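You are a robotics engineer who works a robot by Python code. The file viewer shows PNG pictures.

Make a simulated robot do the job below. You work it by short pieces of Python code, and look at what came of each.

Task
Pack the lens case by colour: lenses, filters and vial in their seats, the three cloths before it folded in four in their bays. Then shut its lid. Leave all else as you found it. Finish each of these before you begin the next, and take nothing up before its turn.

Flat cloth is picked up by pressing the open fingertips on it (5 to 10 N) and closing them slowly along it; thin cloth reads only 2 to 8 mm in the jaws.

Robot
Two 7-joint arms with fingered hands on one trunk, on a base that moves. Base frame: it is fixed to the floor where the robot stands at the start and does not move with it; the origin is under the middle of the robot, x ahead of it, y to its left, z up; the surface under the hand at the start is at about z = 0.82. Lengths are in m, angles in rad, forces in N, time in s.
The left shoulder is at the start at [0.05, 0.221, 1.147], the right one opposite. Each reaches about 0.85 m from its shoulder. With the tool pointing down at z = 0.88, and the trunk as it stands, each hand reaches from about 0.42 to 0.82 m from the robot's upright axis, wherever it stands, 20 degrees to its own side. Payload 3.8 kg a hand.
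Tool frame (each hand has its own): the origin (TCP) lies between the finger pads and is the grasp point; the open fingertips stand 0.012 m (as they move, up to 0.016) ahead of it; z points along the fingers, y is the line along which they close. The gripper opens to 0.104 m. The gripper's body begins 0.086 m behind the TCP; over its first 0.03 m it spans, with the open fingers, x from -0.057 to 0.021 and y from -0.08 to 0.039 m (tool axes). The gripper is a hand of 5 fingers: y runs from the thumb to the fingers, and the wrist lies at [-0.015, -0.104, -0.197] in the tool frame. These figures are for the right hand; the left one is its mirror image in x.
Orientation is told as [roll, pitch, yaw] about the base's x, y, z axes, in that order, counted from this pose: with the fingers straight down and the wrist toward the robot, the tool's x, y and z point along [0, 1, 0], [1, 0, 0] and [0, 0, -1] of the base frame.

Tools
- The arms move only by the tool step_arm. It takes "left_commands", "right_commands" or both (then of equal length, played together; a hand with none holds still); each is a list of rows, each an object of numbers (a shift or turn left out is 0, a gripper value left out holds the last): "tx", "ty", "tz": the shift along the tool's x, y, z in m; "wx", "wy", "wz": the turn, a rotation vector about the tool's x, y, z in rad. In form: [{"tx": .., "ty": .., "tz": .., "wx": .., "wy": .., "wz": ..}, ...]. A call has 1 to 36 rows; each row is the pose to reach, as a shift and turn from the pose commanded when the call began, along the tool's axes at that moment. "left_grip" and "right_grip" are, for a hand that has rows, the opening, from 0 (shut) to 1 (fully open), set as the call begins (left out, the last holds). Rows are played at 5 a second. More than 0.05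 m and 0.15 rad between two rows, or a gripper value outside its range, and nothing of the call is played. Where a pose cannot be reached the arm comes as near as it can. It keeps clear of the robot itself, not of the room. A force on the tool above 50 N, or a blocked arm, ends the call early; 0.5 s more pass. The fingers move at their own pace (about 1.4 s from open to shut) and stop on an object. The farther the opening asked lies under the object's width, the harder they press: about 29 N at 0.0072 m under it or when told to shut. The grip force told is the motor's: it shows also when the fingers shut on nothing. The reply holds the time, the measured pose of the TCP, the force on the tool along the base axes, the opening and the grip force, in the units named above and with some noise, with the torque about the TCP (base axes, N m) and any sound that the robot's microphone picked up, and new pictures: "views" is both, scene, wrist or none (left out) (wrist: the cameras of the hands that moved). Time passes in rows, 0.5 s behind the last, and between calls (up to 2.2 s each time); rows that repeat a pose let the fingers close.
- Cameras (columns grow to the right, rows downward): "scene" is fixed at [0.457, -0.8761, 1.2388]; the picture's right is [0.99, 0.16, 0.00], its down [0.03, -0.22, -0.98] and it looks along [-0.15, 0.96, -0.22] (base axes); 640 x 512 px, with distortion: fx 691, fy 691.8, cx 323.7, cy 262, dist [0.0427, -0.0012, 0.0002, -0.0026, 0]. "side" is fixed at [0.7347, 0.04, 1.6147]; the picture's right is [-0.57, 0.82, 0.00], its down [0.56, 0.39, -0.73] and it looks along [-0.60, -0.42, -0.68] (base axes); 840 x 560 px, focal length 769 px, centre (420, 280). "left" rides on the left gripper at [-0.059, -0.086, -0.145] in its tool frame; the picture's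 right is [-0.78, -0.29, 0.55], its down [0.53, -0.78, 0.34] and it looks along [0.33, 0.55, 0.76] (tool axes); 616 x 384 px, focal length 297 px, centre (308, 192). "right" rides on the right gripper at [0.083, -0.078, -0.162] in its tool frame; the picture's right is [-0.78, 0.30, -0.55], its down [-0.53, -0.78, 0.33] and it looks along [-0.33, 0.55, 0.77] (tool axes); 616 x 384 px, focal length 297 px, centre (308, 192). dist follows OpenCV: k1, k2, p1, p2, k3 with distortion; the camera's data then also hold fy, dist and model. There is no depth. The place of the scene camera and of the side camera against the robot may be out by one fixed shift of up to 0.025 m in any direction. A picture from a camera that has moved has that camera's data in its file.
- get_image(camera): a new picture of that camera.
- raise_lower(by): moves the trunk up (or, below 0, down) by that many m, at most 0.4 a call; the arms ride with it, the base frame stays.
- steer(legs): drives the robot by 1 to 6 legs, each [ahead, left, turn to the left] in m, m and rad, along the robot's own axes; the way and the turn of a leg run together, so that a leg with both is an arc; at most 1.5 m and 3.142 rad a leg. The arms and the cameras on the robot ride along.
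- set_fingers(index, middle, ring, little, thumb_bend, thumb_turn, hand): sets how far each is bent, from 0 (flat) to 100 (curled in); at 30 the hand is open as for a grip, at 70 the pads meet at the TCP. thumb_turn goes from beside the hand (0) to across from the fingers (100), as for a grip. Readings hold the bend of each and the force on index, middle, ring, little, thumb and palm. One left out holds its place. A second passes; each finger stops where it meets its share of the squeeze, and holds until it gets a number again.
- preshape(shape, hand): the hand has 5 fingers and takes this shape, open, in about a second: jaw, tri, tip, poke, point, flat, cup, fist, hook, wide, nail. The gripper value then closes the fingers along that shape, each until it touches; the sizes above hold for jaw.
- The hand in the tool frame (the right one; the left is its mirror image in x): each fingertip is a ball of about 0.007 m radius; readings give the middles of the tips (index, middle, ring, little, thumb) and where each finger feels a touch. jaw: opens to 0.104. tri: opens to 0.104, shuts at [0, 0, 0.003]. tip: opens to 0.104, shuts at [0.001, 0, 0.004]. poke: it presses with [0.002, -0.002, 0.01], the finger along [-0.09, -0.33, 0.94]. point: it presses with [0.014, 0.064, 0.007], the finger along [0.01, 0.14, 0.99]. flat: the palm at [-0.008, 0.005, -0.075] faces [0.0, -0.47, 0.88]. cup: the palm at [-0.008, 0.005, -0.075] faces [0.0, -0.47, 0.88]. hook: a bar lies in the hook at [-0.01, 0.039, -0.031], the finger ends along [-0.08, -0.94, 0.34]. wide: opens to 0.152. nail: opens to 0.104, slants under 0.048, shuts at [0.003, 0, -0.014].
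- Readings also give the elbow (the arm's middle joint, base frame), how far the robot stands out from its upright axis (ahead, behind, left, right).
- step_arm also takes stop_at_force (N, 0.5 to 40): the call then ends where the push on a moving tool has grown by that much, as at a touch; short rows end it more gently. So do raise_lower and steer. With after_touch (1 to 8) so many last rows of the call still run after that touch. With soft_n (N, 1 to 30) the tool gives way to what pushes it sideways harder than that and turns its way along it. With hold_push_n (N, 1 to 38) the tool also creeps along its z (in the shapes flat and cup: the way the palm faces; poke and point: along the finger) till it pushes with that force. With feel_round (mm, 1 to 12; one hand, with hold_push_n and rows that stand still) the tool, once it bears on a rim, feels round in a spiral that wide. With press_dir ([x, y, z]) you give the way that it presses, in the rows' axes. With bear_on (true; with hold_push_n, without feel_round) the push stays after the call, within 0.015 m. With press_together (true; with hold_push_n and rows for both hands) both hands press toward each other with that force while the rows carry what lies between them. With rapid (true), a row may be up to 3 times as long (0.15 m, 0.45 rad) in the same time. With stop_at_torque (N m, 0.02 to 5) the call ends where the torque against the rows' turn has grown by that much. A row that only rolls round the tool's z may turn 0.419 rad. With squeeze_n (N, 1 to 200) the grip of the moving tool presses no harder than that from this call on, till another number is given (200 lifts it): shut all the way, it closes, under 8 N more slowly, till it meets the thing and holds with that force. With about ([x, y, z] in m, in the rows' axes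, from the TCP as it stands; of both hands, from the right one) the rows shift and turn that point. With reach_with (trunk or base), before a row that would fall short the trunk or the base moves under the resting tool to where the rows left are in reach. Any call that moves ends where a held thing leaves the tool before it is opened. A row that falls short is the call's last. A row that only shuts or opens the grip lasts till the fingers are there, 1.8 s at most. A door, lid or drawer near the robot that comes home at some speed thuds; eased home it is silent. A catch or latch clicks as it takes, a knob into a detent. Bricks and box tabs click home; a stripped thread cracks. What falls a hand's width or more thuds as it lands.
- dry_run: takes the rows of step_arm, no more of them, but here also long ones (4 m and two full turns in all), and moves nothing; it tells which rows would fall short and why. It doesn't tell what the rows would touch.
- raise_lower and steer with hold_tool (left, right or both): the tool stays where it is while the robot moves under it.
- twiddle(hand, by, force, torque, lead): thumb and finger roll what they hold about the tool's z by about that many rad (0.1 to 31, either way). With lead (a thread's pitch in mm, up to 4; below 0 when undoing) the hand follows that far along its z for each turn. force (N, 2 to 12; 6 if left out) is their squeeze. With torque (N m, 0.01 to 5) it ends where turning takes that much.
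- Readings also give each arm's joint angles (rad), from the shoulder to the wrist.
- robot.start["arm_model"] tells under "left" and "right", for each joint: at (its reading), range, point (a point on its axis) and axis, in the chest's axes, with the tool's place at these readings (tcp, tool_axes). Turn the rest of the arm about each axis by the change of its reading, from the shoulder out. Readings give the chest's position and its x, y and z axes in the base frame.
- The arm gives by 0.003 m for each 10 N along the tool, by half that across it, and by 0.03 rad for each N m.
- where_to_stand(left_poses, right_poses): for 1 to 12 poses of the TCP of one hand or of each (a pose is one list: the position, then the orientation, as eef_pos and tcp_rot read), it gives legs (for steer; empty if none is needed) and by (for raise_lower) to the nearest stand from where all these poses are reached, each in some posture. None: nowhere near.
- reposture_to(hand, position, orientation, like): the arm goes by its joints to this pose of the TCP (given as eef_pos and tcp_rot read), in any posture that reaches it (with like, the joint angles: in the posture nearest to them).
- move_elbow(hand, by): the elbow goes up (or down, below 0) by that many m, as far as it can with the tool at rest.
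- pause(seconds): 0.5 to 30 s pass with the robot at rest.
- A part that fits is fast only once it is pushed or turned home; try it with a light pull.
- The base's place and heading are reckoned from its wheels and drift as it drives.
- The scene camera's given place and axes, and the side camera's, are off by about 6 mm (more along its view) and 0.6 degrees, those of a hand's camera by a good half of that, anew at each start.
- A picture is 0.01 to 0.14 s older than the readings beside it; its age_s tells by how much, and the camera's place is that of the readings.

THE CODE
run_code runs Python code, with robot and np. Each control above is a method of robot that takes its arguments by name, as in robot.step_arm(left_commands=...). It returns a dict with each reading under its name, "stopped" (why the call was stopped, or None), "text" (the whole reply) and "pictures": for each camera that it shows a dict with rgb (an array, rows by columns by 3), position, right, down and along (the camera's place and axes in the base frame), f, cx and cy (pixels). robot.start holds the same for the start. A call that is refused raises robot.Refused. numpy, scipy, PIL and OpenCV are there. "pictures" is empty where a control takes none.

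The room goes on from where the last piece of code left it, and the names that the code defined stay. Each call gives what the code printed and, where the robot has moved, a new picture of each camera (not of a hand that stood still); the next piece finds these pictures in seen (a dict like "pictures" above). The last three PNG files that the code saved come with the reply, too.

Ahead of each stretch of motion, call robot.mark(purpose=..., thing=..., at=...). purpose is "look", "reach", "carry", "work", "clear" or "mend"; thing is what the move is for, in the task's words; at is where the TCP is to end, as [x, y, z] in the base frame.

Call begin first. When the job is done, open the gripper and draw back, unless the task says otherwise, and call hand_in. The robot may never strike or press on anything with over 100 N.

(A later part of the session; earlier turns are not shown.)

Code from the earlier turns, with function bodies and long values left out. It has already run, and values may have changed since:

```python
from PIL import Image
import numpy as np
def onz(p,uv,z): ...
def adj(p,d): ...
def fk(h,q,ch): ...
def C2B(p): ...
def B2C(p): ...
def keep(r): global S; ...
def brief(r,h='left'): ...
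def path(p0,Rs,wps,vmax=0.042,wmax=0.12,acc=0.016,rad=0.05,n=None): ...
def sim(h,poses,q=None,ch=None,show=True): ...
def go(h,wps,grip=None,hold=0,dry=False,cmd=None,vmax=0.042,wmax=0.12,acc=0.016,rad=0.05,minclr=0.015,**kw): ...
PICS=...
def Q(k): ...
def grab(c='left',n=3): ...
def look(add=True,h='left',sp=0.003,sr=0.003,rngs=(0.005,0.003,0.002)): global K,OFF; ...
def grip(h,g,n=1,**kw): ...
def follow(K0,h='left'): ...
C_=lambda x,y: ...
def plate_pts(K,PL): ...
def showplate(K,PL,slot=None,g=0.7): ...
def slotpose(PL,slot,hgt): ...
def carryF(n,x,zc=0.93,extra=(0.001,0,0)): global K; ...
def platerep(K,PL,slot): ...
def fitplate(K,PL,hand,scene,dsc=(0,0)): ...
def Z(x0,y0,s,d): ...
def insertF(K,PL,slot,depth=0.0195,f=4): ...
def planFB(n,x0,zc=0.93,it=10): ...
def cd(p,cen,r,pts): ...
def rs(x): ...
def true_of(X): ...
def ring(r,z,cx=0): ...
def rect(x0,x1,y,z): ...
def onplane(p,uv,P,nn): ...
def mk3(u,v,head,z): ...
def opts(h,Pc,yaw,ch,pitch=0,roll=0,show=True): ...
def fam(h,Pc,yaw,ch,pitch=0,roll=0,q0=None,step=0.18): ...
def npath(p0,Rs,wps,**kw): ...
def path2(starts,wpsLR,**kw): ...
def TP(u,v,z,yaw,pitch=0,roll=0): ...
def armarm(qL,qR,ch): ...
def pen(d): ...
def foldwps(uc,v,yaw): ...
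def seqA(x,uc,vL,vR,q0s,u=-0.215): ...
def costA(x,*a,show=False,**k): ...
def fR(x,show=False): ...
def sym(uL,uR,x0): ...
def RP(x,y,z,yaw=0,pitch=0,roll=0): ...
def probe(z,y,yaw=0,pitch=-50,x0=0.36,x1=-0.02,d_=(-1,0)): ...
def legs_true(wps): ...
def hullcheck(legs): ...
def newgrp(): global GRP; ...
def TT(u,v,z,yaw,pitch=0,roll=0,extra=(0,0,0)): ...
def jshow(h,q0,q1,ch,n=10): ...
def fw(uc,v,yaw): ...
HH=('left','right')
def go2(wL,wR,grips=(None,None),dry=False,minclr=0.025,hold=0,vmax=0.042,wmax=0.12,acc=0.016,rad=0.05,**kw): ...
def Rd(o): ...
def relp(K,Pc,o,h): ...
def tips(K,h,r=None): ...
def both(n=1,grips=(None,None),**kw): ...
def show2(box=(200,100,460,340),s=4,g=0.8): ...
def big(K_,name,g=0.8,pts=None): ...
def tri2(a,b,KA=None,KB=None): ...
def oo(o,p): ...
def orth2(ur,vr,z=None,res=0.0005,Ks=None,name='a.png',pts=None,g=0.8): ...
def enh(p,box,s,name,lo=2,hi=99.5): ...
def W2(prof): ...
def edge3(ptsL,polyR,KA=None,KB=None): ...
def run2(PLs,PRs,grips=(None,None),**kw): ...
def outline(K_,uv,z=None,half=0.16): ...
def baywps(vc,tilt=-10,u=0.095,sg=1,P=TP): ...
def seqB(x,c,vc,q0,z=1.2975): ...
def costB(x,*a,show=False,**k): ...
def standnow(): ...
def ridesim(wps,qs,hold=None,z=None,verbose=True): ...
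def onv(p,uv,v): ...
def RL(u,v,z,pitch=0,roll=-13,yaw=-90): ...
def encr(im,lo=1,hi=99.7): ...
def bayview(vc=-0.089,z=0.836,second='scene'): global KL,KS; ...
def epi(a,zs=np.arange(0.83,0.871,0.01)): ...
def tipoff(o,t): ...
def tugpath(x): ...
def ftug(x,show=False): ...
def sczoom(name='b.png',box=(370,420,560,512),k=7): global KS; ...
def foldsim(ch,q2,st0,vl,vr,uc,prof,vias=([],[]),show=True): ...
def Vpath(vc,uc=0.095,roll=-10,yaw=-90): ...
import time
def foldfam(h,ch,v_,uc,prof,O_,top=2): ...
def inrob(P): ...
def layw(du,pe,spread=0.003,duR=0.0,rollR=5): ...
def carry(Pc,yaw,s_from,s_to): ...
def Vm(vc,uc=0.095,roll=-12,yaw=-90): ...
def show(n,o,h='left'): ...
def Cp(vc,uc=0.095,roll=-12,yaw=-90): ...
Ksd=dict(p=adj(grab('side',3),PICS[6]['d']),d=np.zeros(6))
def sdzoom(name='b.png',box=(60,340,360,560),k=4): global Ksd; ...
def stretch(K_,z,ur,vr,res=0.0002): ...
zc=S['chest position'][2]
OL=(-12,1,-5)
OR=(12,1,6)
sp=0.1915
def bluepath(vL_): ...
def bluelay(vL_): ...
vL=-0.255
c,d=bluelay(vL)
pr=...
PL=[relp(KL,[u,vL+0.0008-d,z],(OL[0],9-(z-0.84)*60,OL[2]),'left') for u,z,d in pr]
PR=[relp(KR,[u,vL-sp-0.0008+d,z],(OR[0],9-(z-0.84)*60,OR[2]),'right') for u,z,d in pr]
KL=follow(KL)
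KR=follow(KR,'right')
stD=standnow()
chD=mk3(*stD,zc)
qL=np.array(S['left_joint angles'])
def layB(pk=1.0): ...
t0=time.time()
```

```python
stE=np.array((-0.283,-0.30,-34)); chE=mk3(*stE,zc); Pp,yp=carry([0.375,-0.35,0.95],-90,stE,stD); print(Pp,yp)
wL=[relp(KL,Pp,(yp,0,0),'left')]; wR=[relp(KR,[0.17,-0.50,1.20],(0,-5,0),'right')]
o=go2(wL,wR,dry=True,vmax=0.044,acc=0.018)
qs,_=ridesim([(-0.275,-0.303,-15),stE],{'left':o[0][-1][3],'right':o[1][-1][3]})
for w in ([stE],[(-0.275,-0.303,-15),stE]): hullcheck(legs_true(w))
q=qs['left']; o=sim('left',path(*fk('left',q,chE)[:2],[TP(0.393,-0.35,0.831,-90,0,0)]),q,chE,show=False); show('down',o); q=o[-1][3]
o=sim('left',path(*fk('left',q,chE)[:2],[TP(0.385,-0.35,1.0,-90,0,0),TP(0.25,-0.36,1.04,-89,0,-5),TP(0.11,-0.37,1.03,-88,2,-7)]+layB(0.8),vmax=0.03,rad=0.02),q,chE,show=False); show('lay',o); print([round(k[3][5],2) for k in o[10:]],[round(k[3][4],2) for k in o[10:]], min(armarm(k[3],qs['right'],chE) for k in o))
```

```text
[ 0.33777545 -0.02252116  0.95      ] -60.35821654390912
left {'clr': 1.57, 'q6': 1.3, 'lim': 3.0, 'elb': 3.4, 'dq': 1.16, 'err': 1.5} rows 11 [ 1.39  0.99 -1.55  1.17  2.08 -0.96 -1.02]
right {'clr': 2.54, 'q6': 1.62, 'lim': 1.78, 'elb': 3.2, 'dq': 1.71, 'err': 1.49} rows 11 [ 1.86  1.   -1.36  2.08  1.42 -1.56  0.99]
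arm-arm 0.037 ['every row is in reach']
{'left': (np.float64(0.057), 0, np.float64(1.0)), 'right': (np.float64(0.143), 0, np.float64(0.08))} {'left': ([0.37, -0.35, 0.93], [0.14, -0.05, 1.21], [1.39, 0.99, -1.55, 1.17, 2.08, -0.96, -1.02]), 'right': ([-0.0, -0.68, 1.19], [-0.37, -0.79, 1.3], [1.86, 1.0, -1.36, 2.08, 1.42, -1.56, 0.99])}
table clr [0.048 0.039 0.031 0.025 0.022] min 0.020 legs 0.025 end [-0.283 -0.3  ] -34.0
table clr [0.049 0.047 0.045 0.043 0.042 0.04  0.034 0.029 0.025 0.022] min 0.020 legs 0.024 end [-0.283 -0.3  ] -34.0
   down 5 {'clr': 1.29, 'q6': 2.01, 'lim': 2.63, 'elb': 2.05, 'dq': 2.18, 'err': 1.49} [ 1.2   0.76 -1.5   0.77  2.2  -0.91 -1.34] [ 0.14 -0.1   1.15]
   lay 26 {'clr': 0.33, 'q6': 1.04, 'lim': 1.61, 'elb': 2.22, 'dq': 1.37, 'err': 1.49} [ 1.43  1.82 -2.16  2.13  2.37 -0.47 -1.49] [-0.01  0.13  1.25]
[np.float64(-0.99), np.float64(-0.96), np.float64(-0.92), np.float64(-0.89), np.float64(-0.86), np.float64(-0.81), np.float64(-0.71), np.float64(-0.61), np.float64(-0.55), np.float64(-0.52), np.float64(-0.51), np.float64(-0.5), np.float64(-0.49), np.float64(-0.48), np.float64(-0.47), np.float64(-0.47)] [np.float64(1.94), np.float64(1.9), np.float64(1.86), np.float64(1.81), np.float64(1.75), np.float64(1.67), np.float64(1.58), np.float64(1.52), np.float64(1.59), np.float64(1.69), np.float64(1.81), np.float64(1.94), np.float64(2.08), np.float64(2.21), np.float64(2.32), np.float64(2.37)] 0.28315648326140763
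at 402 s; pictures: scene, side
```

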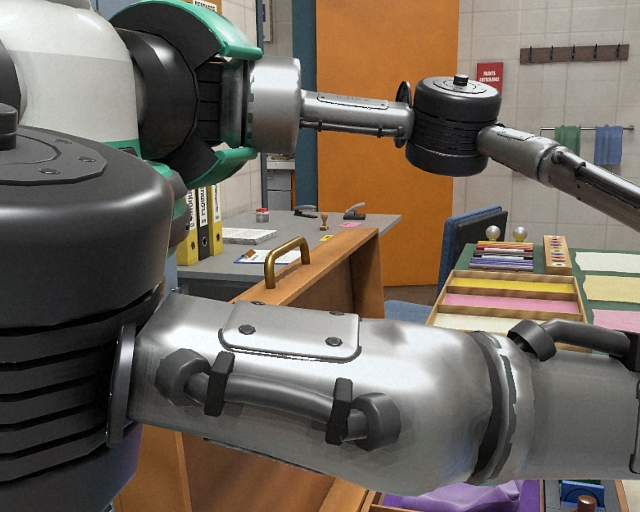

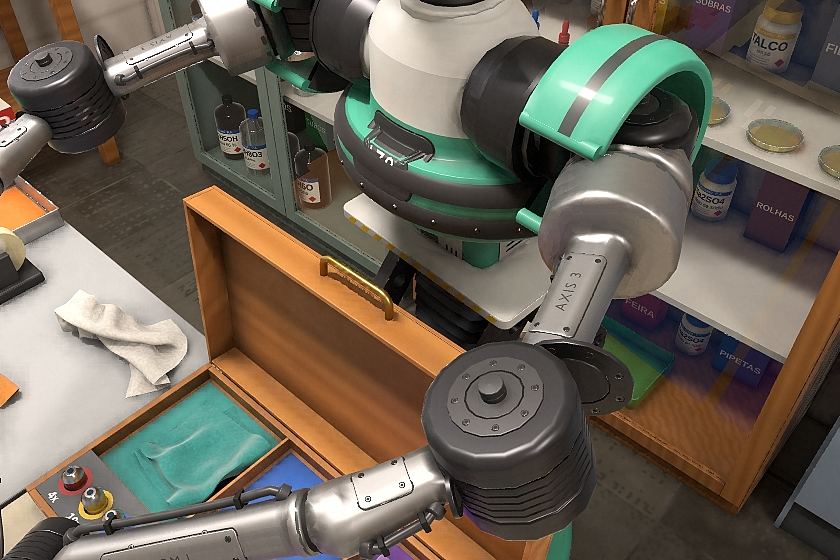

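```python
robot.mark(purpose='reach',thing='blue cloth',at=[float(x) for x in C2B([0.393,-0.35,0.835])])
r=go2(wL,wR,grips=(0.5,None),vmax=0.044,acc=0.018)
_=ridesim([stE],{h:np.array(S[h+'_joint angles']) for h in HH})
lg=legs_true([stE])
r=keep(robot.steer(legs=[[float(a) for a in l] for l in lg])); print(r['stopped']); newgrp(); brief(r,'left'); brief(r,'right')
KL=look(True,'left',sp=0.004,sr=0.005,rngs=(0.008,0.004,0.002))
orth2((0.29,0.49),(-0.50,-0.19),res=0.0003,Ks=(KL,))
```

```text
t 404.5 stop None | uvz [ 0.3346 -0.017   0.9471] rot [-0.005, -0.007, -1.161] F [-0.1, -0.8, -0.4] w 0.049 g 0.1
   q [1.358, 0.986, -1.499, 1.168, 2.054, -0.972, -1.019] elbow [-0.026  0.128  1.208] lid clr 0.100(12) chest [0.0991, -0.3338, 1.2546]
t 404.5 stop None | uvz [ 0.1789 -0.4903  1.1994] rot [-0.002, 0.087, -0.098] F [0.6, 0.0, 0.5] w 0.0304 g 0.0
   q [1.85, 1.002, -1.351, 2.08, 1.412, -1.567, 0.984] elbow [-0.077 -0.771  1.301] lid clr 0.137(0) chest [0.0991, -0.3338, 1.2546]
{'left': (np.float64(0.058), 0, np.float64(1.0)), 'right': (np.float64(0.149), 0, np.float64(0.08))} {'left': ([0.37, -0.35, 0.93], [0.14, -0.05, 1.2], [1.36, 0.99, -1.5, 1.17, 2.05, -0.97, -1.02]), 'right': ([-0.0, -0.68, 1.19], [-0.36, -0.79, 1.3], [1.85, 1.0, -1.35, 2.08, 1.41, -1.57, 0.98])}
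None
t 406.3 stop None | uvz [ 0.3788 -0.3371  0.947 ] rot [-0.005, -0.005, -1.67] F [-0.7, -0.7, -0.2] w 0.049 g 0.0
   q [1.36, 0.986, -1.501, 1.166, 2.051, -0.972, -1.016] elbow [ 0.135 -0.034  1.208] lid clr 0.062(0) chest [0.0791, -0.3188, 1.2547]
t 406.3 stop None | uvz [ 0.0111 -0.6738  1.1991] rot [0.0, 0.087, -0.609] F [0.4, 0.0, 0.4] w 0.0304 g 0.1
   q [1.848, 1.002, -1.351, 2.079, 1.414, -1.566, 0.984] elbow [-0.349 -0.794  1.301] lid clr 0.194(40) chest [0.0791, -0.3188, 1.2547]
pnp n 70 med res 0.12 px d [ -7.  -11.2   6.8  -4.2   4.4 -19.2] sd [0.7 0.7 0.7 2.8 1.8 1.4]
true tcp [ 0.3725 -0.3529  0.9487] true-told [ -6.2 -15.8   1.7] tool z in case [-0.0034 -0.0054 -1.    ]
at 406 s; pictures: scene, right, left, side, a.png
```

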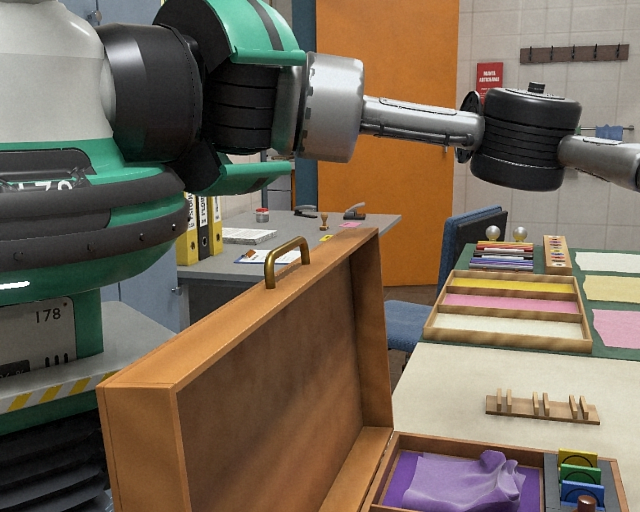

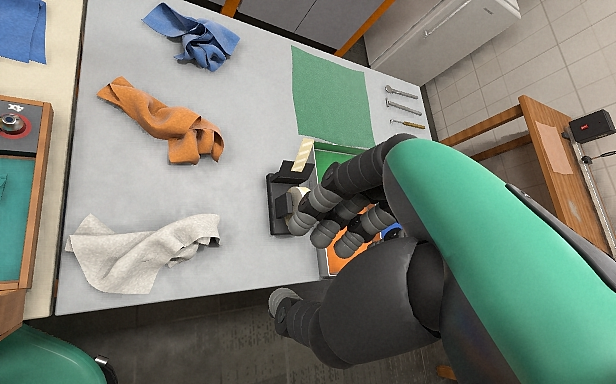

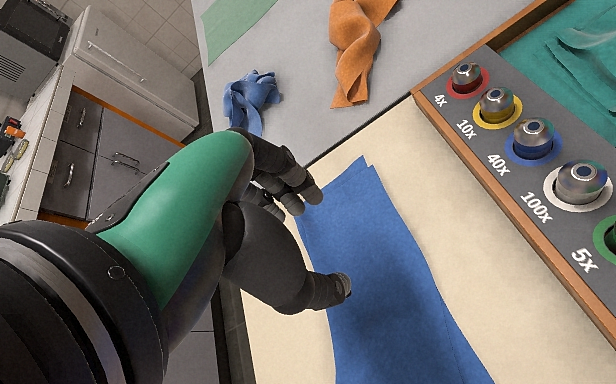

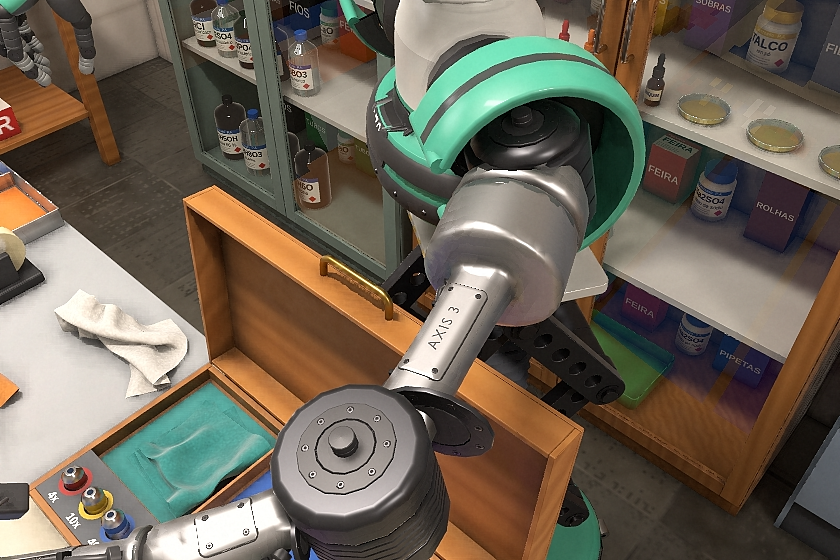

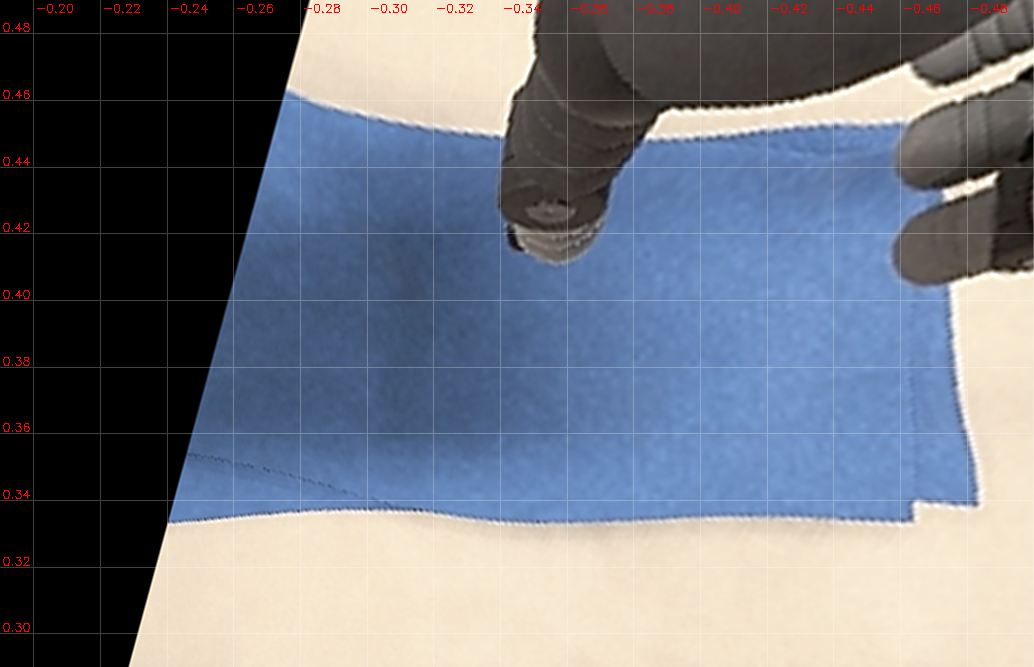

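```python
OP=(-91,0.5,0)
w=[relp(KL,[0.393,-0.350,0.875],OP,'left'),relp(KL,[0.393,-0.350,0.8375],OP,'left')]
robot.mark(purpose='reach',thing='blue cloth',at=[float(x) for x in w[-1][0]])
r=go('left',w,vmax=0.033,acc=0.012,rad=0.03)
robot.mark(purpose='work',thing='blue cloth',at=[float(x) for x in w[-1][0]])
r=grip('left',0.5,4,hold_push_n=8)
r=grip('left',0,12,hold_push_n=8,squeeze_n=7)
K1=follow(KL); print(B2C(K1['tool'][0]).round(4)); orth2((0.29,0.49),(-0.50,-0.19),res=0.0003,Ks=(K1,))
```

```text
t 408.0 stop None | uvz [ 0.3991 -0.3335  0.8353] rot [-0.004, -0.003, -1.684] F [-0.6, -0.8, -0.1] w 0.049 g 0.0
   q [1.148, 0.73, -1.396, 0.709, 2.133, -0.963, -1.351] elbow [ 0.134 -0.098  1.15 ] lid clr 0.059(2) chest [0.079, -0.319, 1.2547]
   sim q [ 1.166  0.735 -1.448  0.712  2.184 -0.949 -1.365] rows 6
t 409.3 stop None | uvz [ 0.3996 -0.3341  0.829 ] rot [0.002, -0.01, -1.684] F [-1.6, 0.2, 9.0] w 0.0514 g 0.0
   q [1.134, 0.703, -1.379, 0.661, 2.14, -0.965, -1.384] elbow [ 0.133 -0.105  1.146] lid clr 0.057(2) chest [0.0779, -0.3185, 1.2546]
   tips [[-0.006, 0.033, 0.0038], [0.011, 0.0328, 0.0039], [0.0271, 0.034, -0.0001], [0.0432, 0.0359, -0.0116], [0.0004, -0.0336, 0.0035]] ff [0.0, 0.1, 0.0, 0.0, 0.0, 0.1]
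t 412.0 stop None | uvz [ 0.4001 -0.3334  0.8301] rot [0.002, -0.009, -1.683] F [-0.4, 0.1, 7.3] w 0.0 g 7.4
   q [1.134, 0.705, -1.379, 0.667, 2.135, -0.965, -1.379] elbow [ 0.133 -0.104  1.146] lid clr 0.057(2) chest [0.078, -0.3181, 1.2545]
   tips [[-0.0068, 0.0035, 0.0052], [0.0106, 0.0054, 0.0053], [0.027, -0.0001, 0.0002], [0.0419, 0.0017, -0.0115], [-0.0005, -0.0107, 0.0039]] ff [0.1, 0.1, 0.0, 0.0, 0.0, 0.1]
[ 0.3935 -0.3502  0.8318]
at 412 s; pictures: scene, left, side, a.png
```

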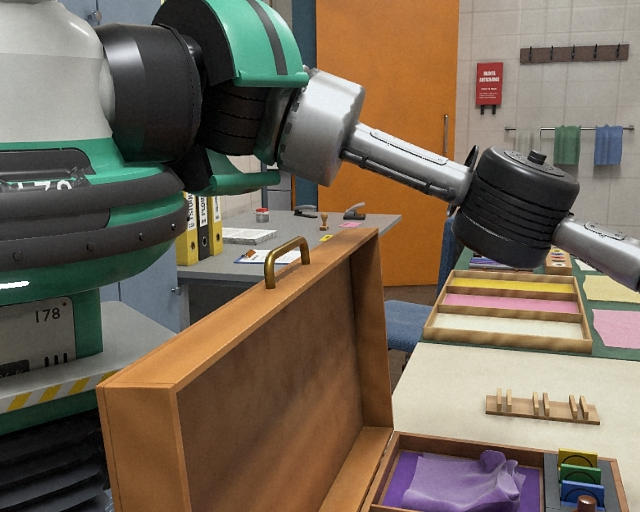

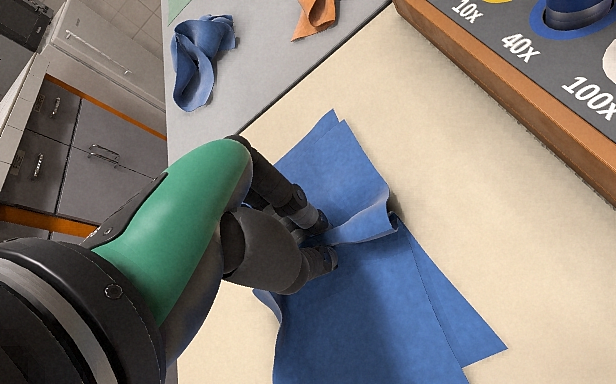

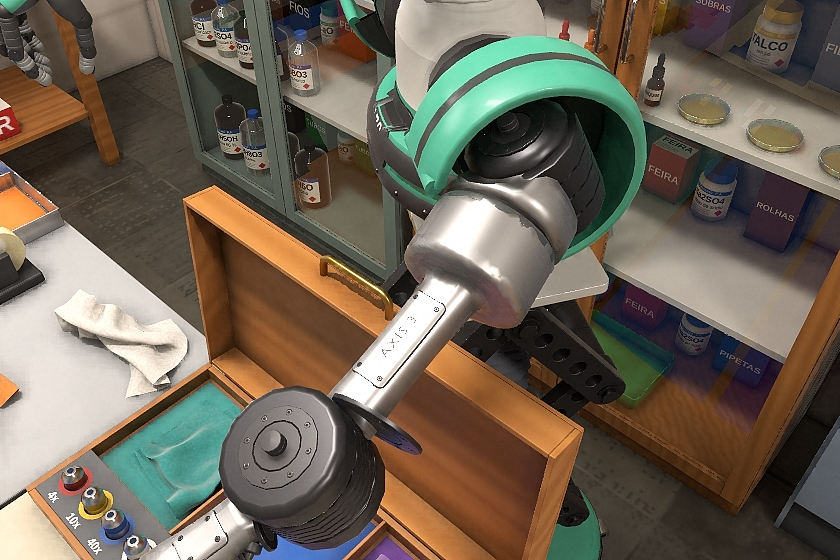

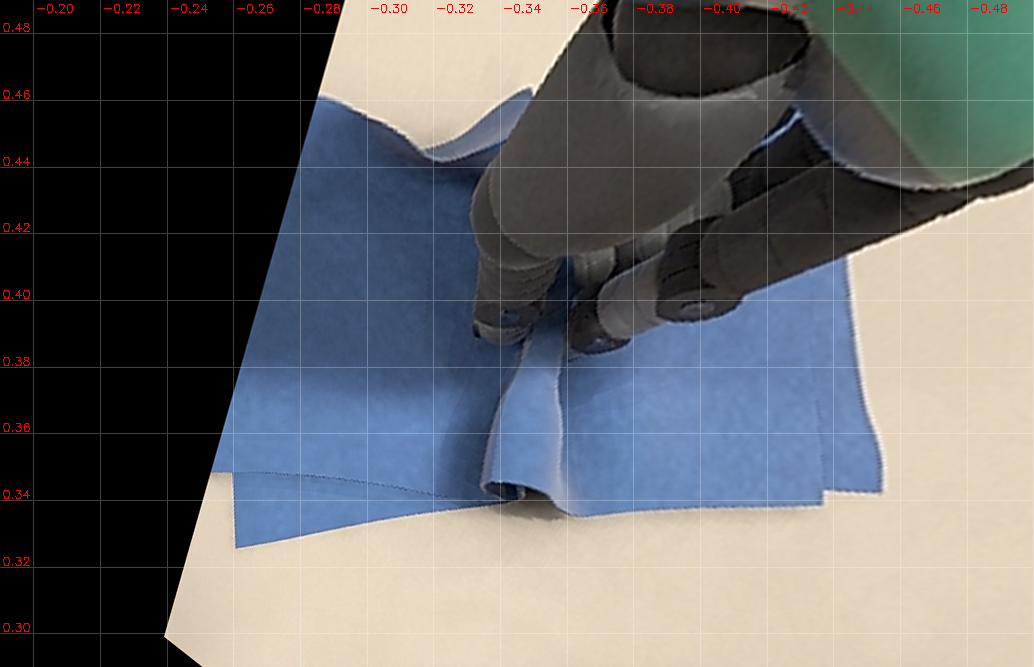

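```python
w=[relp(KL,[0.393,-0.350,0.90],OP,'left')]
robot.mark(purpose='carry',thing='blue cloth',at=[float(x) for x in C2B([0.097,-0.206,0.856])])
r=go('left',w,grip=0,vmax=0.018,acc=0.005,squeeze_n=20)
K1=follow(KL); big(K1,'a.png')
```

```text
t 414.8 stop None | uvz [ 0.3985 -0.3337  0.8982] rot [0.0, -0.009, -1.686] F [-0.5, -0.7, -0.4] w 0.0 g 19.9
   q [1.222, 0.857, -1.375, 0.929, 2.047, -1.0, -1.185] elbow [ 0.136 -0.065  1.176] lid clr 0.063(0) chest [0.079, -0.3188, 1.2547]
   sim q [ 1.241  0.848 -1.411  0.908  2.077 -0.998 -1.199] rows 8
at 415 s; pictures: scene, left, side, a.png
```

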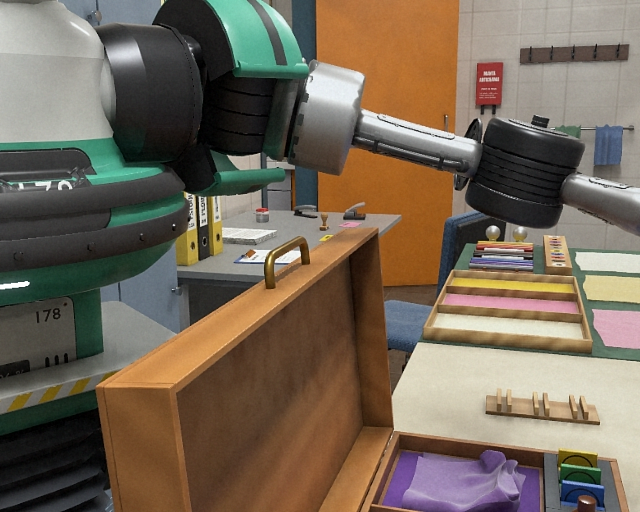

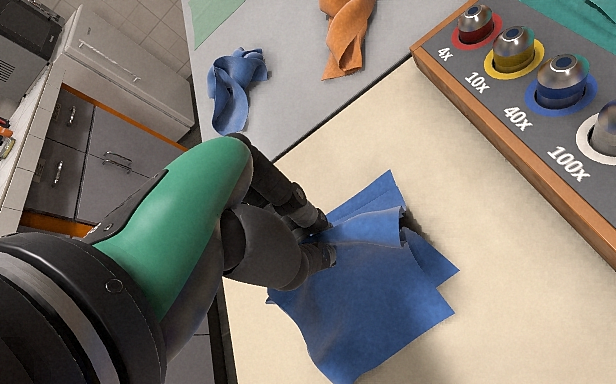

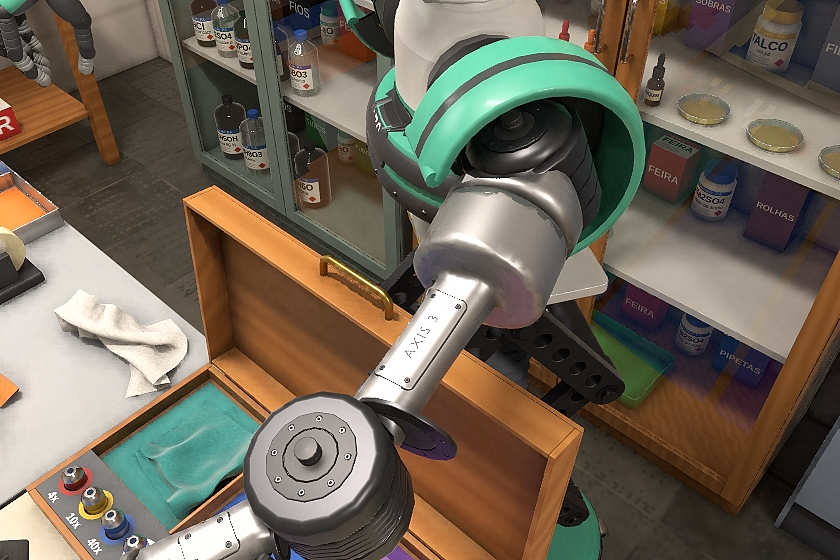

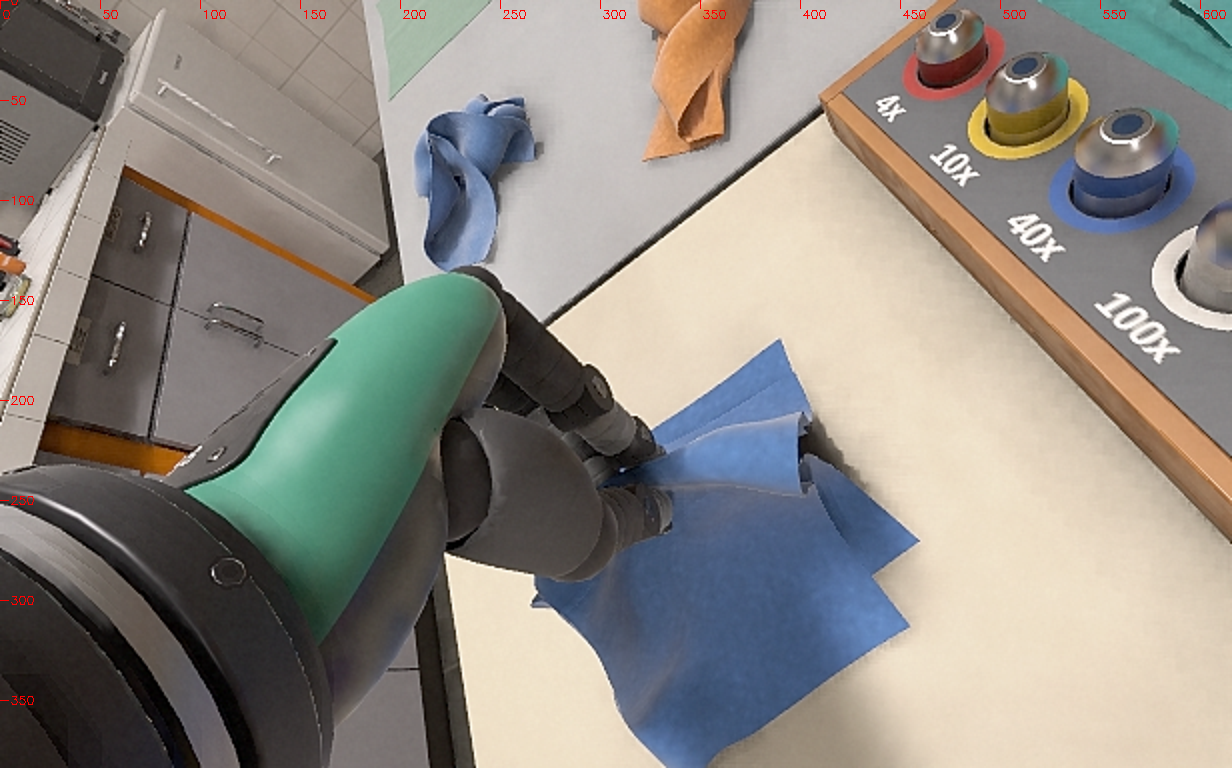

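```python
print([B2C(onz(Q(K1),px,0.822)).round(3).tolist() for px in [(390,170),(459,270)]])
w=[relp(KL,[0.388,-0.35,1.0],(-90,0,0),'left'),relp(KL,[0.26,-0.36,1.05],(-89,0,-4),'left'),relp(KL,[0.12,-0.37,1.04],(-88,2,-7),'left'),relp(KL,[0.098,-0.372,1.0],(-88,4,-7),'left')]
o=go('left',w,dry=True,vmax=0.034,acc=0.009,rad=0.05)
r=go('left',w,vmax=0.034,acc=0.009,rad=0.05)
KL=look(True,'left'); big(KL,'a.png')
KS=dict(p=adj(grab('scene',3),PICS[5]['d']),d=np.zeros(6)); sdzoom('b.png',(60,340,360,560),4)
```

```text
[[0.333, -0.414, 0.822], [0.329, -0.311, 0.822]]
sim: n 16 min clr 0.053 (sph 47) row 15 max err 0.0000 q end [ 1.34  1.42 -1.52  2.31  1.58 -0.73 -0.1 ] elbow end [0.071 0.074 1.235]
every row is in reach
t 418.5 stop None | uvz [ 0.1051 -0.3662  0.9989] rot [-0.124, -0.065, -1.634] F [-0.3, -0.5, -0.4] w 0.0 g 21.0
   q [1.344, 1.421, -1.52, 2.311, 1.578, -0.735, -0.096] elbow [0.071 0.072 1.235] lid clr 0.053(47) chest [0.0789, -0.3189, 1.2549]
   sim q [ 1.339  1.425 -1.518  2.311  1.582 -0.728 -0.103] rows 16
pnp n 36 med res 0.10 px d [ -3.7  -4.1   5.5  -1.8   6.6 -16.6] sd [1.1 1.4 1.3 2.8 2.6 4. ]
true tcp [ 0.1002 -0.3739  0.999 ] true-told [-4.9 -7.7  0.1] tool z in case [-0.1213 -0.0688 -0.9902]
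at 419 s; pictures: scene, left, side, a.png, b.png
```

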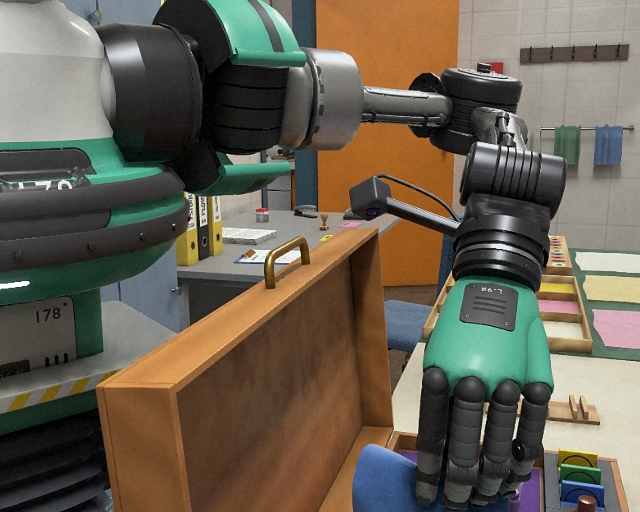

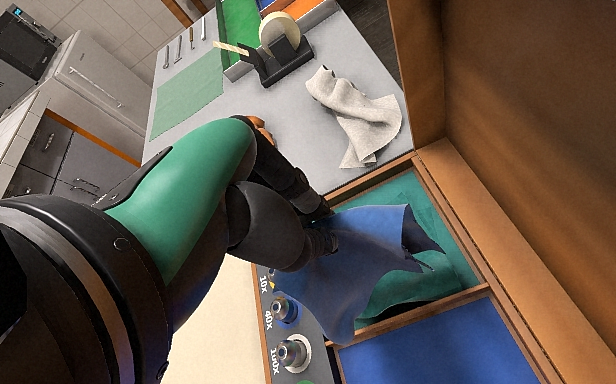

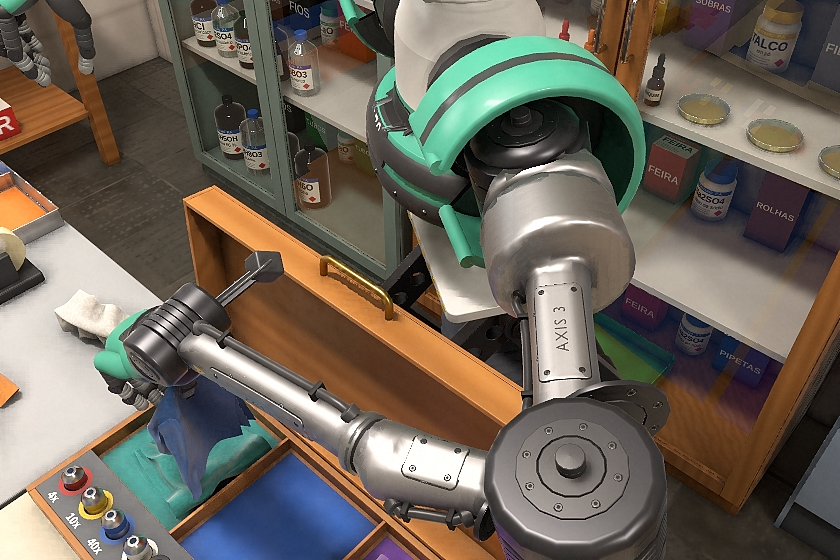

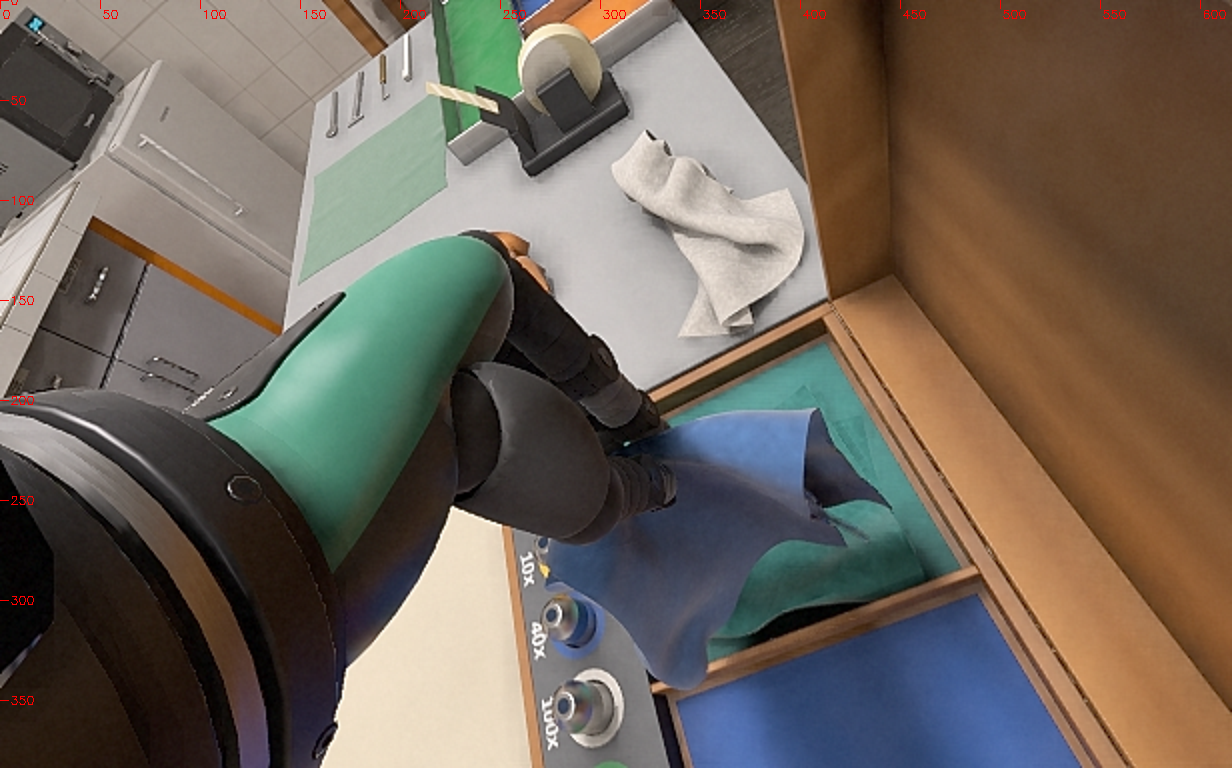

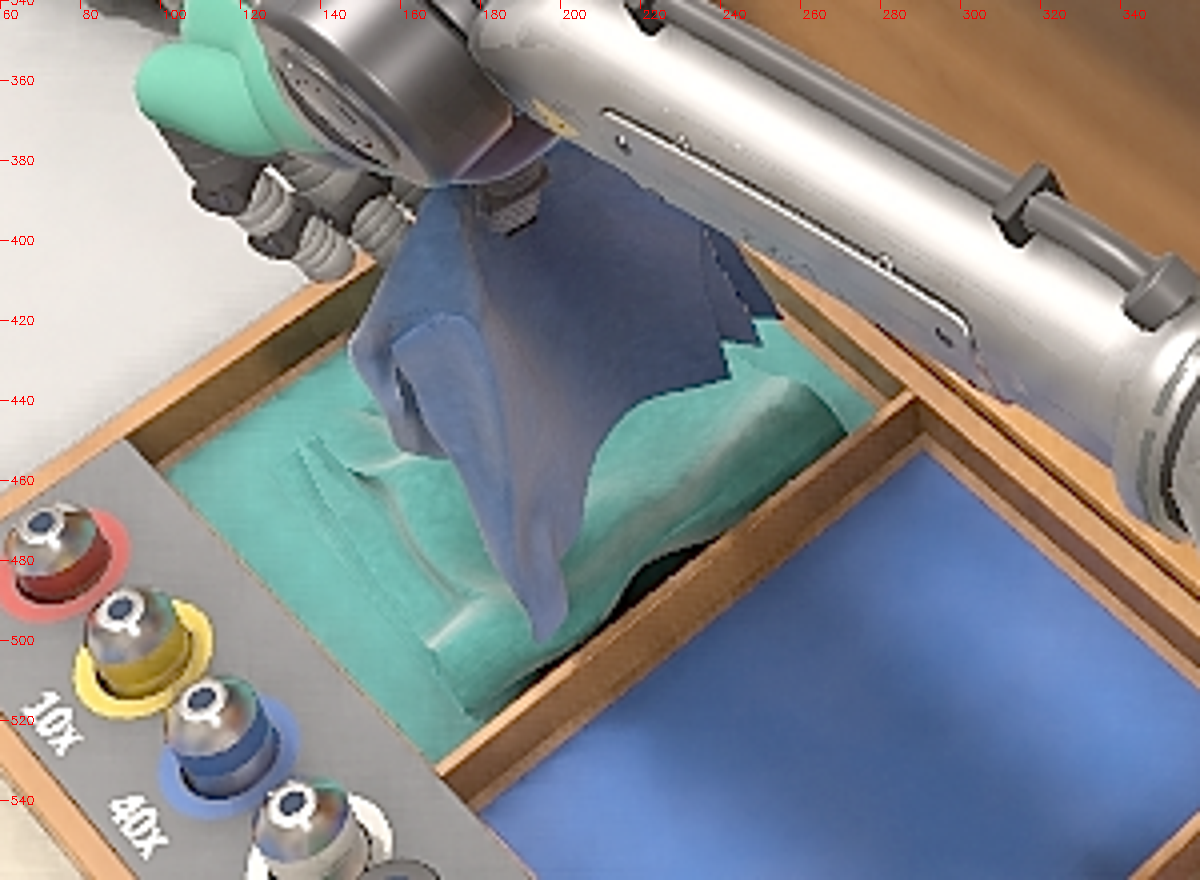

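```python
T0=B2C(KL['tool'][0])
for a,b in [((347,343),(195,500)),((422,272),(242,435)),((446,254),(256,420)),((273,291),(148,427)),((354,325),(202,492)),((375,283),(212,447))]:
    P,e=tri2(a,b,KL,Ksd); print(a,b,P.round(3),(P-T0).round(3),e)
for b in [(160,452),(172,455),(250,426)]:
    print(b,[B2C(onz(Q(Ksd),b,z)).round(3).tolist() for z in (0.88,0.90)])
```

```text
(347, 343) (195, 500) [ 0.143 -0.322  0.885] [ 0.043  0.052 -0.114] 1.4
(422, 272) (242, 435) [ 0.057 -0.356  0.881] [-0.043  0.018 -0.118] 0.6
(446, 254) (256, 420) [ 0.031 -0.364  0.877] [-0.069  0.01  -0.122] 0.8
(273, 291) (148, 427) [ 0.15  -0.352  0.99 ] [ 0.049  0.022 -0.009] 6.4
(354, 325) (202, 492) [ 0.132 -0.333  0.877] [ 0.032  0.041 -0.122] 5.3
(375, 283) (212, 447) [ 0.096 -0.355  0.9  ] [-0.004  0.019 -0.099] 2.7
(160, 452) [[0.134, -0.406, 0.88], [0.138, -0.39, 0.9]]
(172, 455) [[0.127, -0.392, 0.88], [0.131, -0.377, 0.9]]
(250, 426) [[0.042, -0.36, 0.88], [0.049, -0.346, 0.9]]
at 419 s; pictures: none, as the robot has not moved
```

```python
layT=[(-0.397,0.982,6),(-0.396,0.964,7),(-0.345,0.954,8),(-0.288,0.938,9),(-0.242,0.905,10),(-0.211,0.862,11)]
w=[relp(KL,[0.099,v,z],(-88,p,-7),'left') for v,z,p in layT]
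o=go('left',w,dry=True,vmax=0.018,acc=0.008,rad=0.02); print([ (round(k[0],3),k[1]) for k in o[::2]],[round(k[3][5],2) for k in o[::2]],[round(k[3][4],2) for k in o[::2]])
robot.mark(purpose='carry',thing='blue cloth',at=[float(x) for x in w[-1][0]])
r=go('left',w,vmax=0.018,acc=0.008,rad=0.02,minclr=0.012)
KL=look(True,'left'); big(KL,'a.png'); sdzoom('b.png',(100,380,420,560),4)
Image.fromarray(stretch(KL,0.833,(0.0,0.19),(-0.36,-0.16))).save('c.png')
```

```text
sim: n 17 min clr 0.013 (sph 47) row 16 max err 0.0000 q end [ 1.25  1.78 -2.01  2.13  2.47 -0.44 -1.56] elbow end [-0.015  0.135  1.254]
every row is in reach
[(np.float64(0.052), 47), (np.float64(0.04), 47), (np.float64(0.03), 47), (np.float64(0.026), 47), (np.float64(0.024), 47), (np.float64(0.021), 47), (np.float64(0.018), 47), (np.float64(0.015), 47), (np.float64(0.013), 47)] [np.float64(-0.71), np.float64(-0.63), np.float64(-0.55), np.float64(-0.51), np.float64(-0.48), np.float64(-0.46), np.float64(-0.45), np.float64(-0.44), np.float64(-0.44)] [np.float64(1.57), np.float64(1.49), np.float64(1.55), np.float64(1.68), np.float64(1.85), np.float64(2.03), np.float64(2.21), np.float64(2.38), np.float64(2.47)]
t 423.7 stop None | uvz [ 0.0991 -0.2033  0.862 ] rot [-0.122, -0.192, -1.634] F [-0.6, -0.7, -0.2] w 0.0 g 20.8
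   q [1.264, 1.787, -2.019, 2.135, 2.456, -0.443, -1.541] elbow [-0.018  0.136  1.253] lid clr 0.013(47) chest [0.0791, -0.3191, 1.2538]
   sim q [ 1.248  1.779 -2.01   2.128  2.473 -0.439 -1.557] rows 17
pnp n 38 med res 0.12 px d [  1.1  -3.6   4.   -4.1   8.4 -23.8] sd [0.5 0.4 0.4 1.1 2.1 1.2]
true tcp [ 0.098  -0.2117  0.8611] true-told [-1.1 -8.4 -0.9] tool z in case [-0.1157 -0.1951 -0.9739]
at 424 s; pictures: scene, left, side, a.png, b.png, c.png
```

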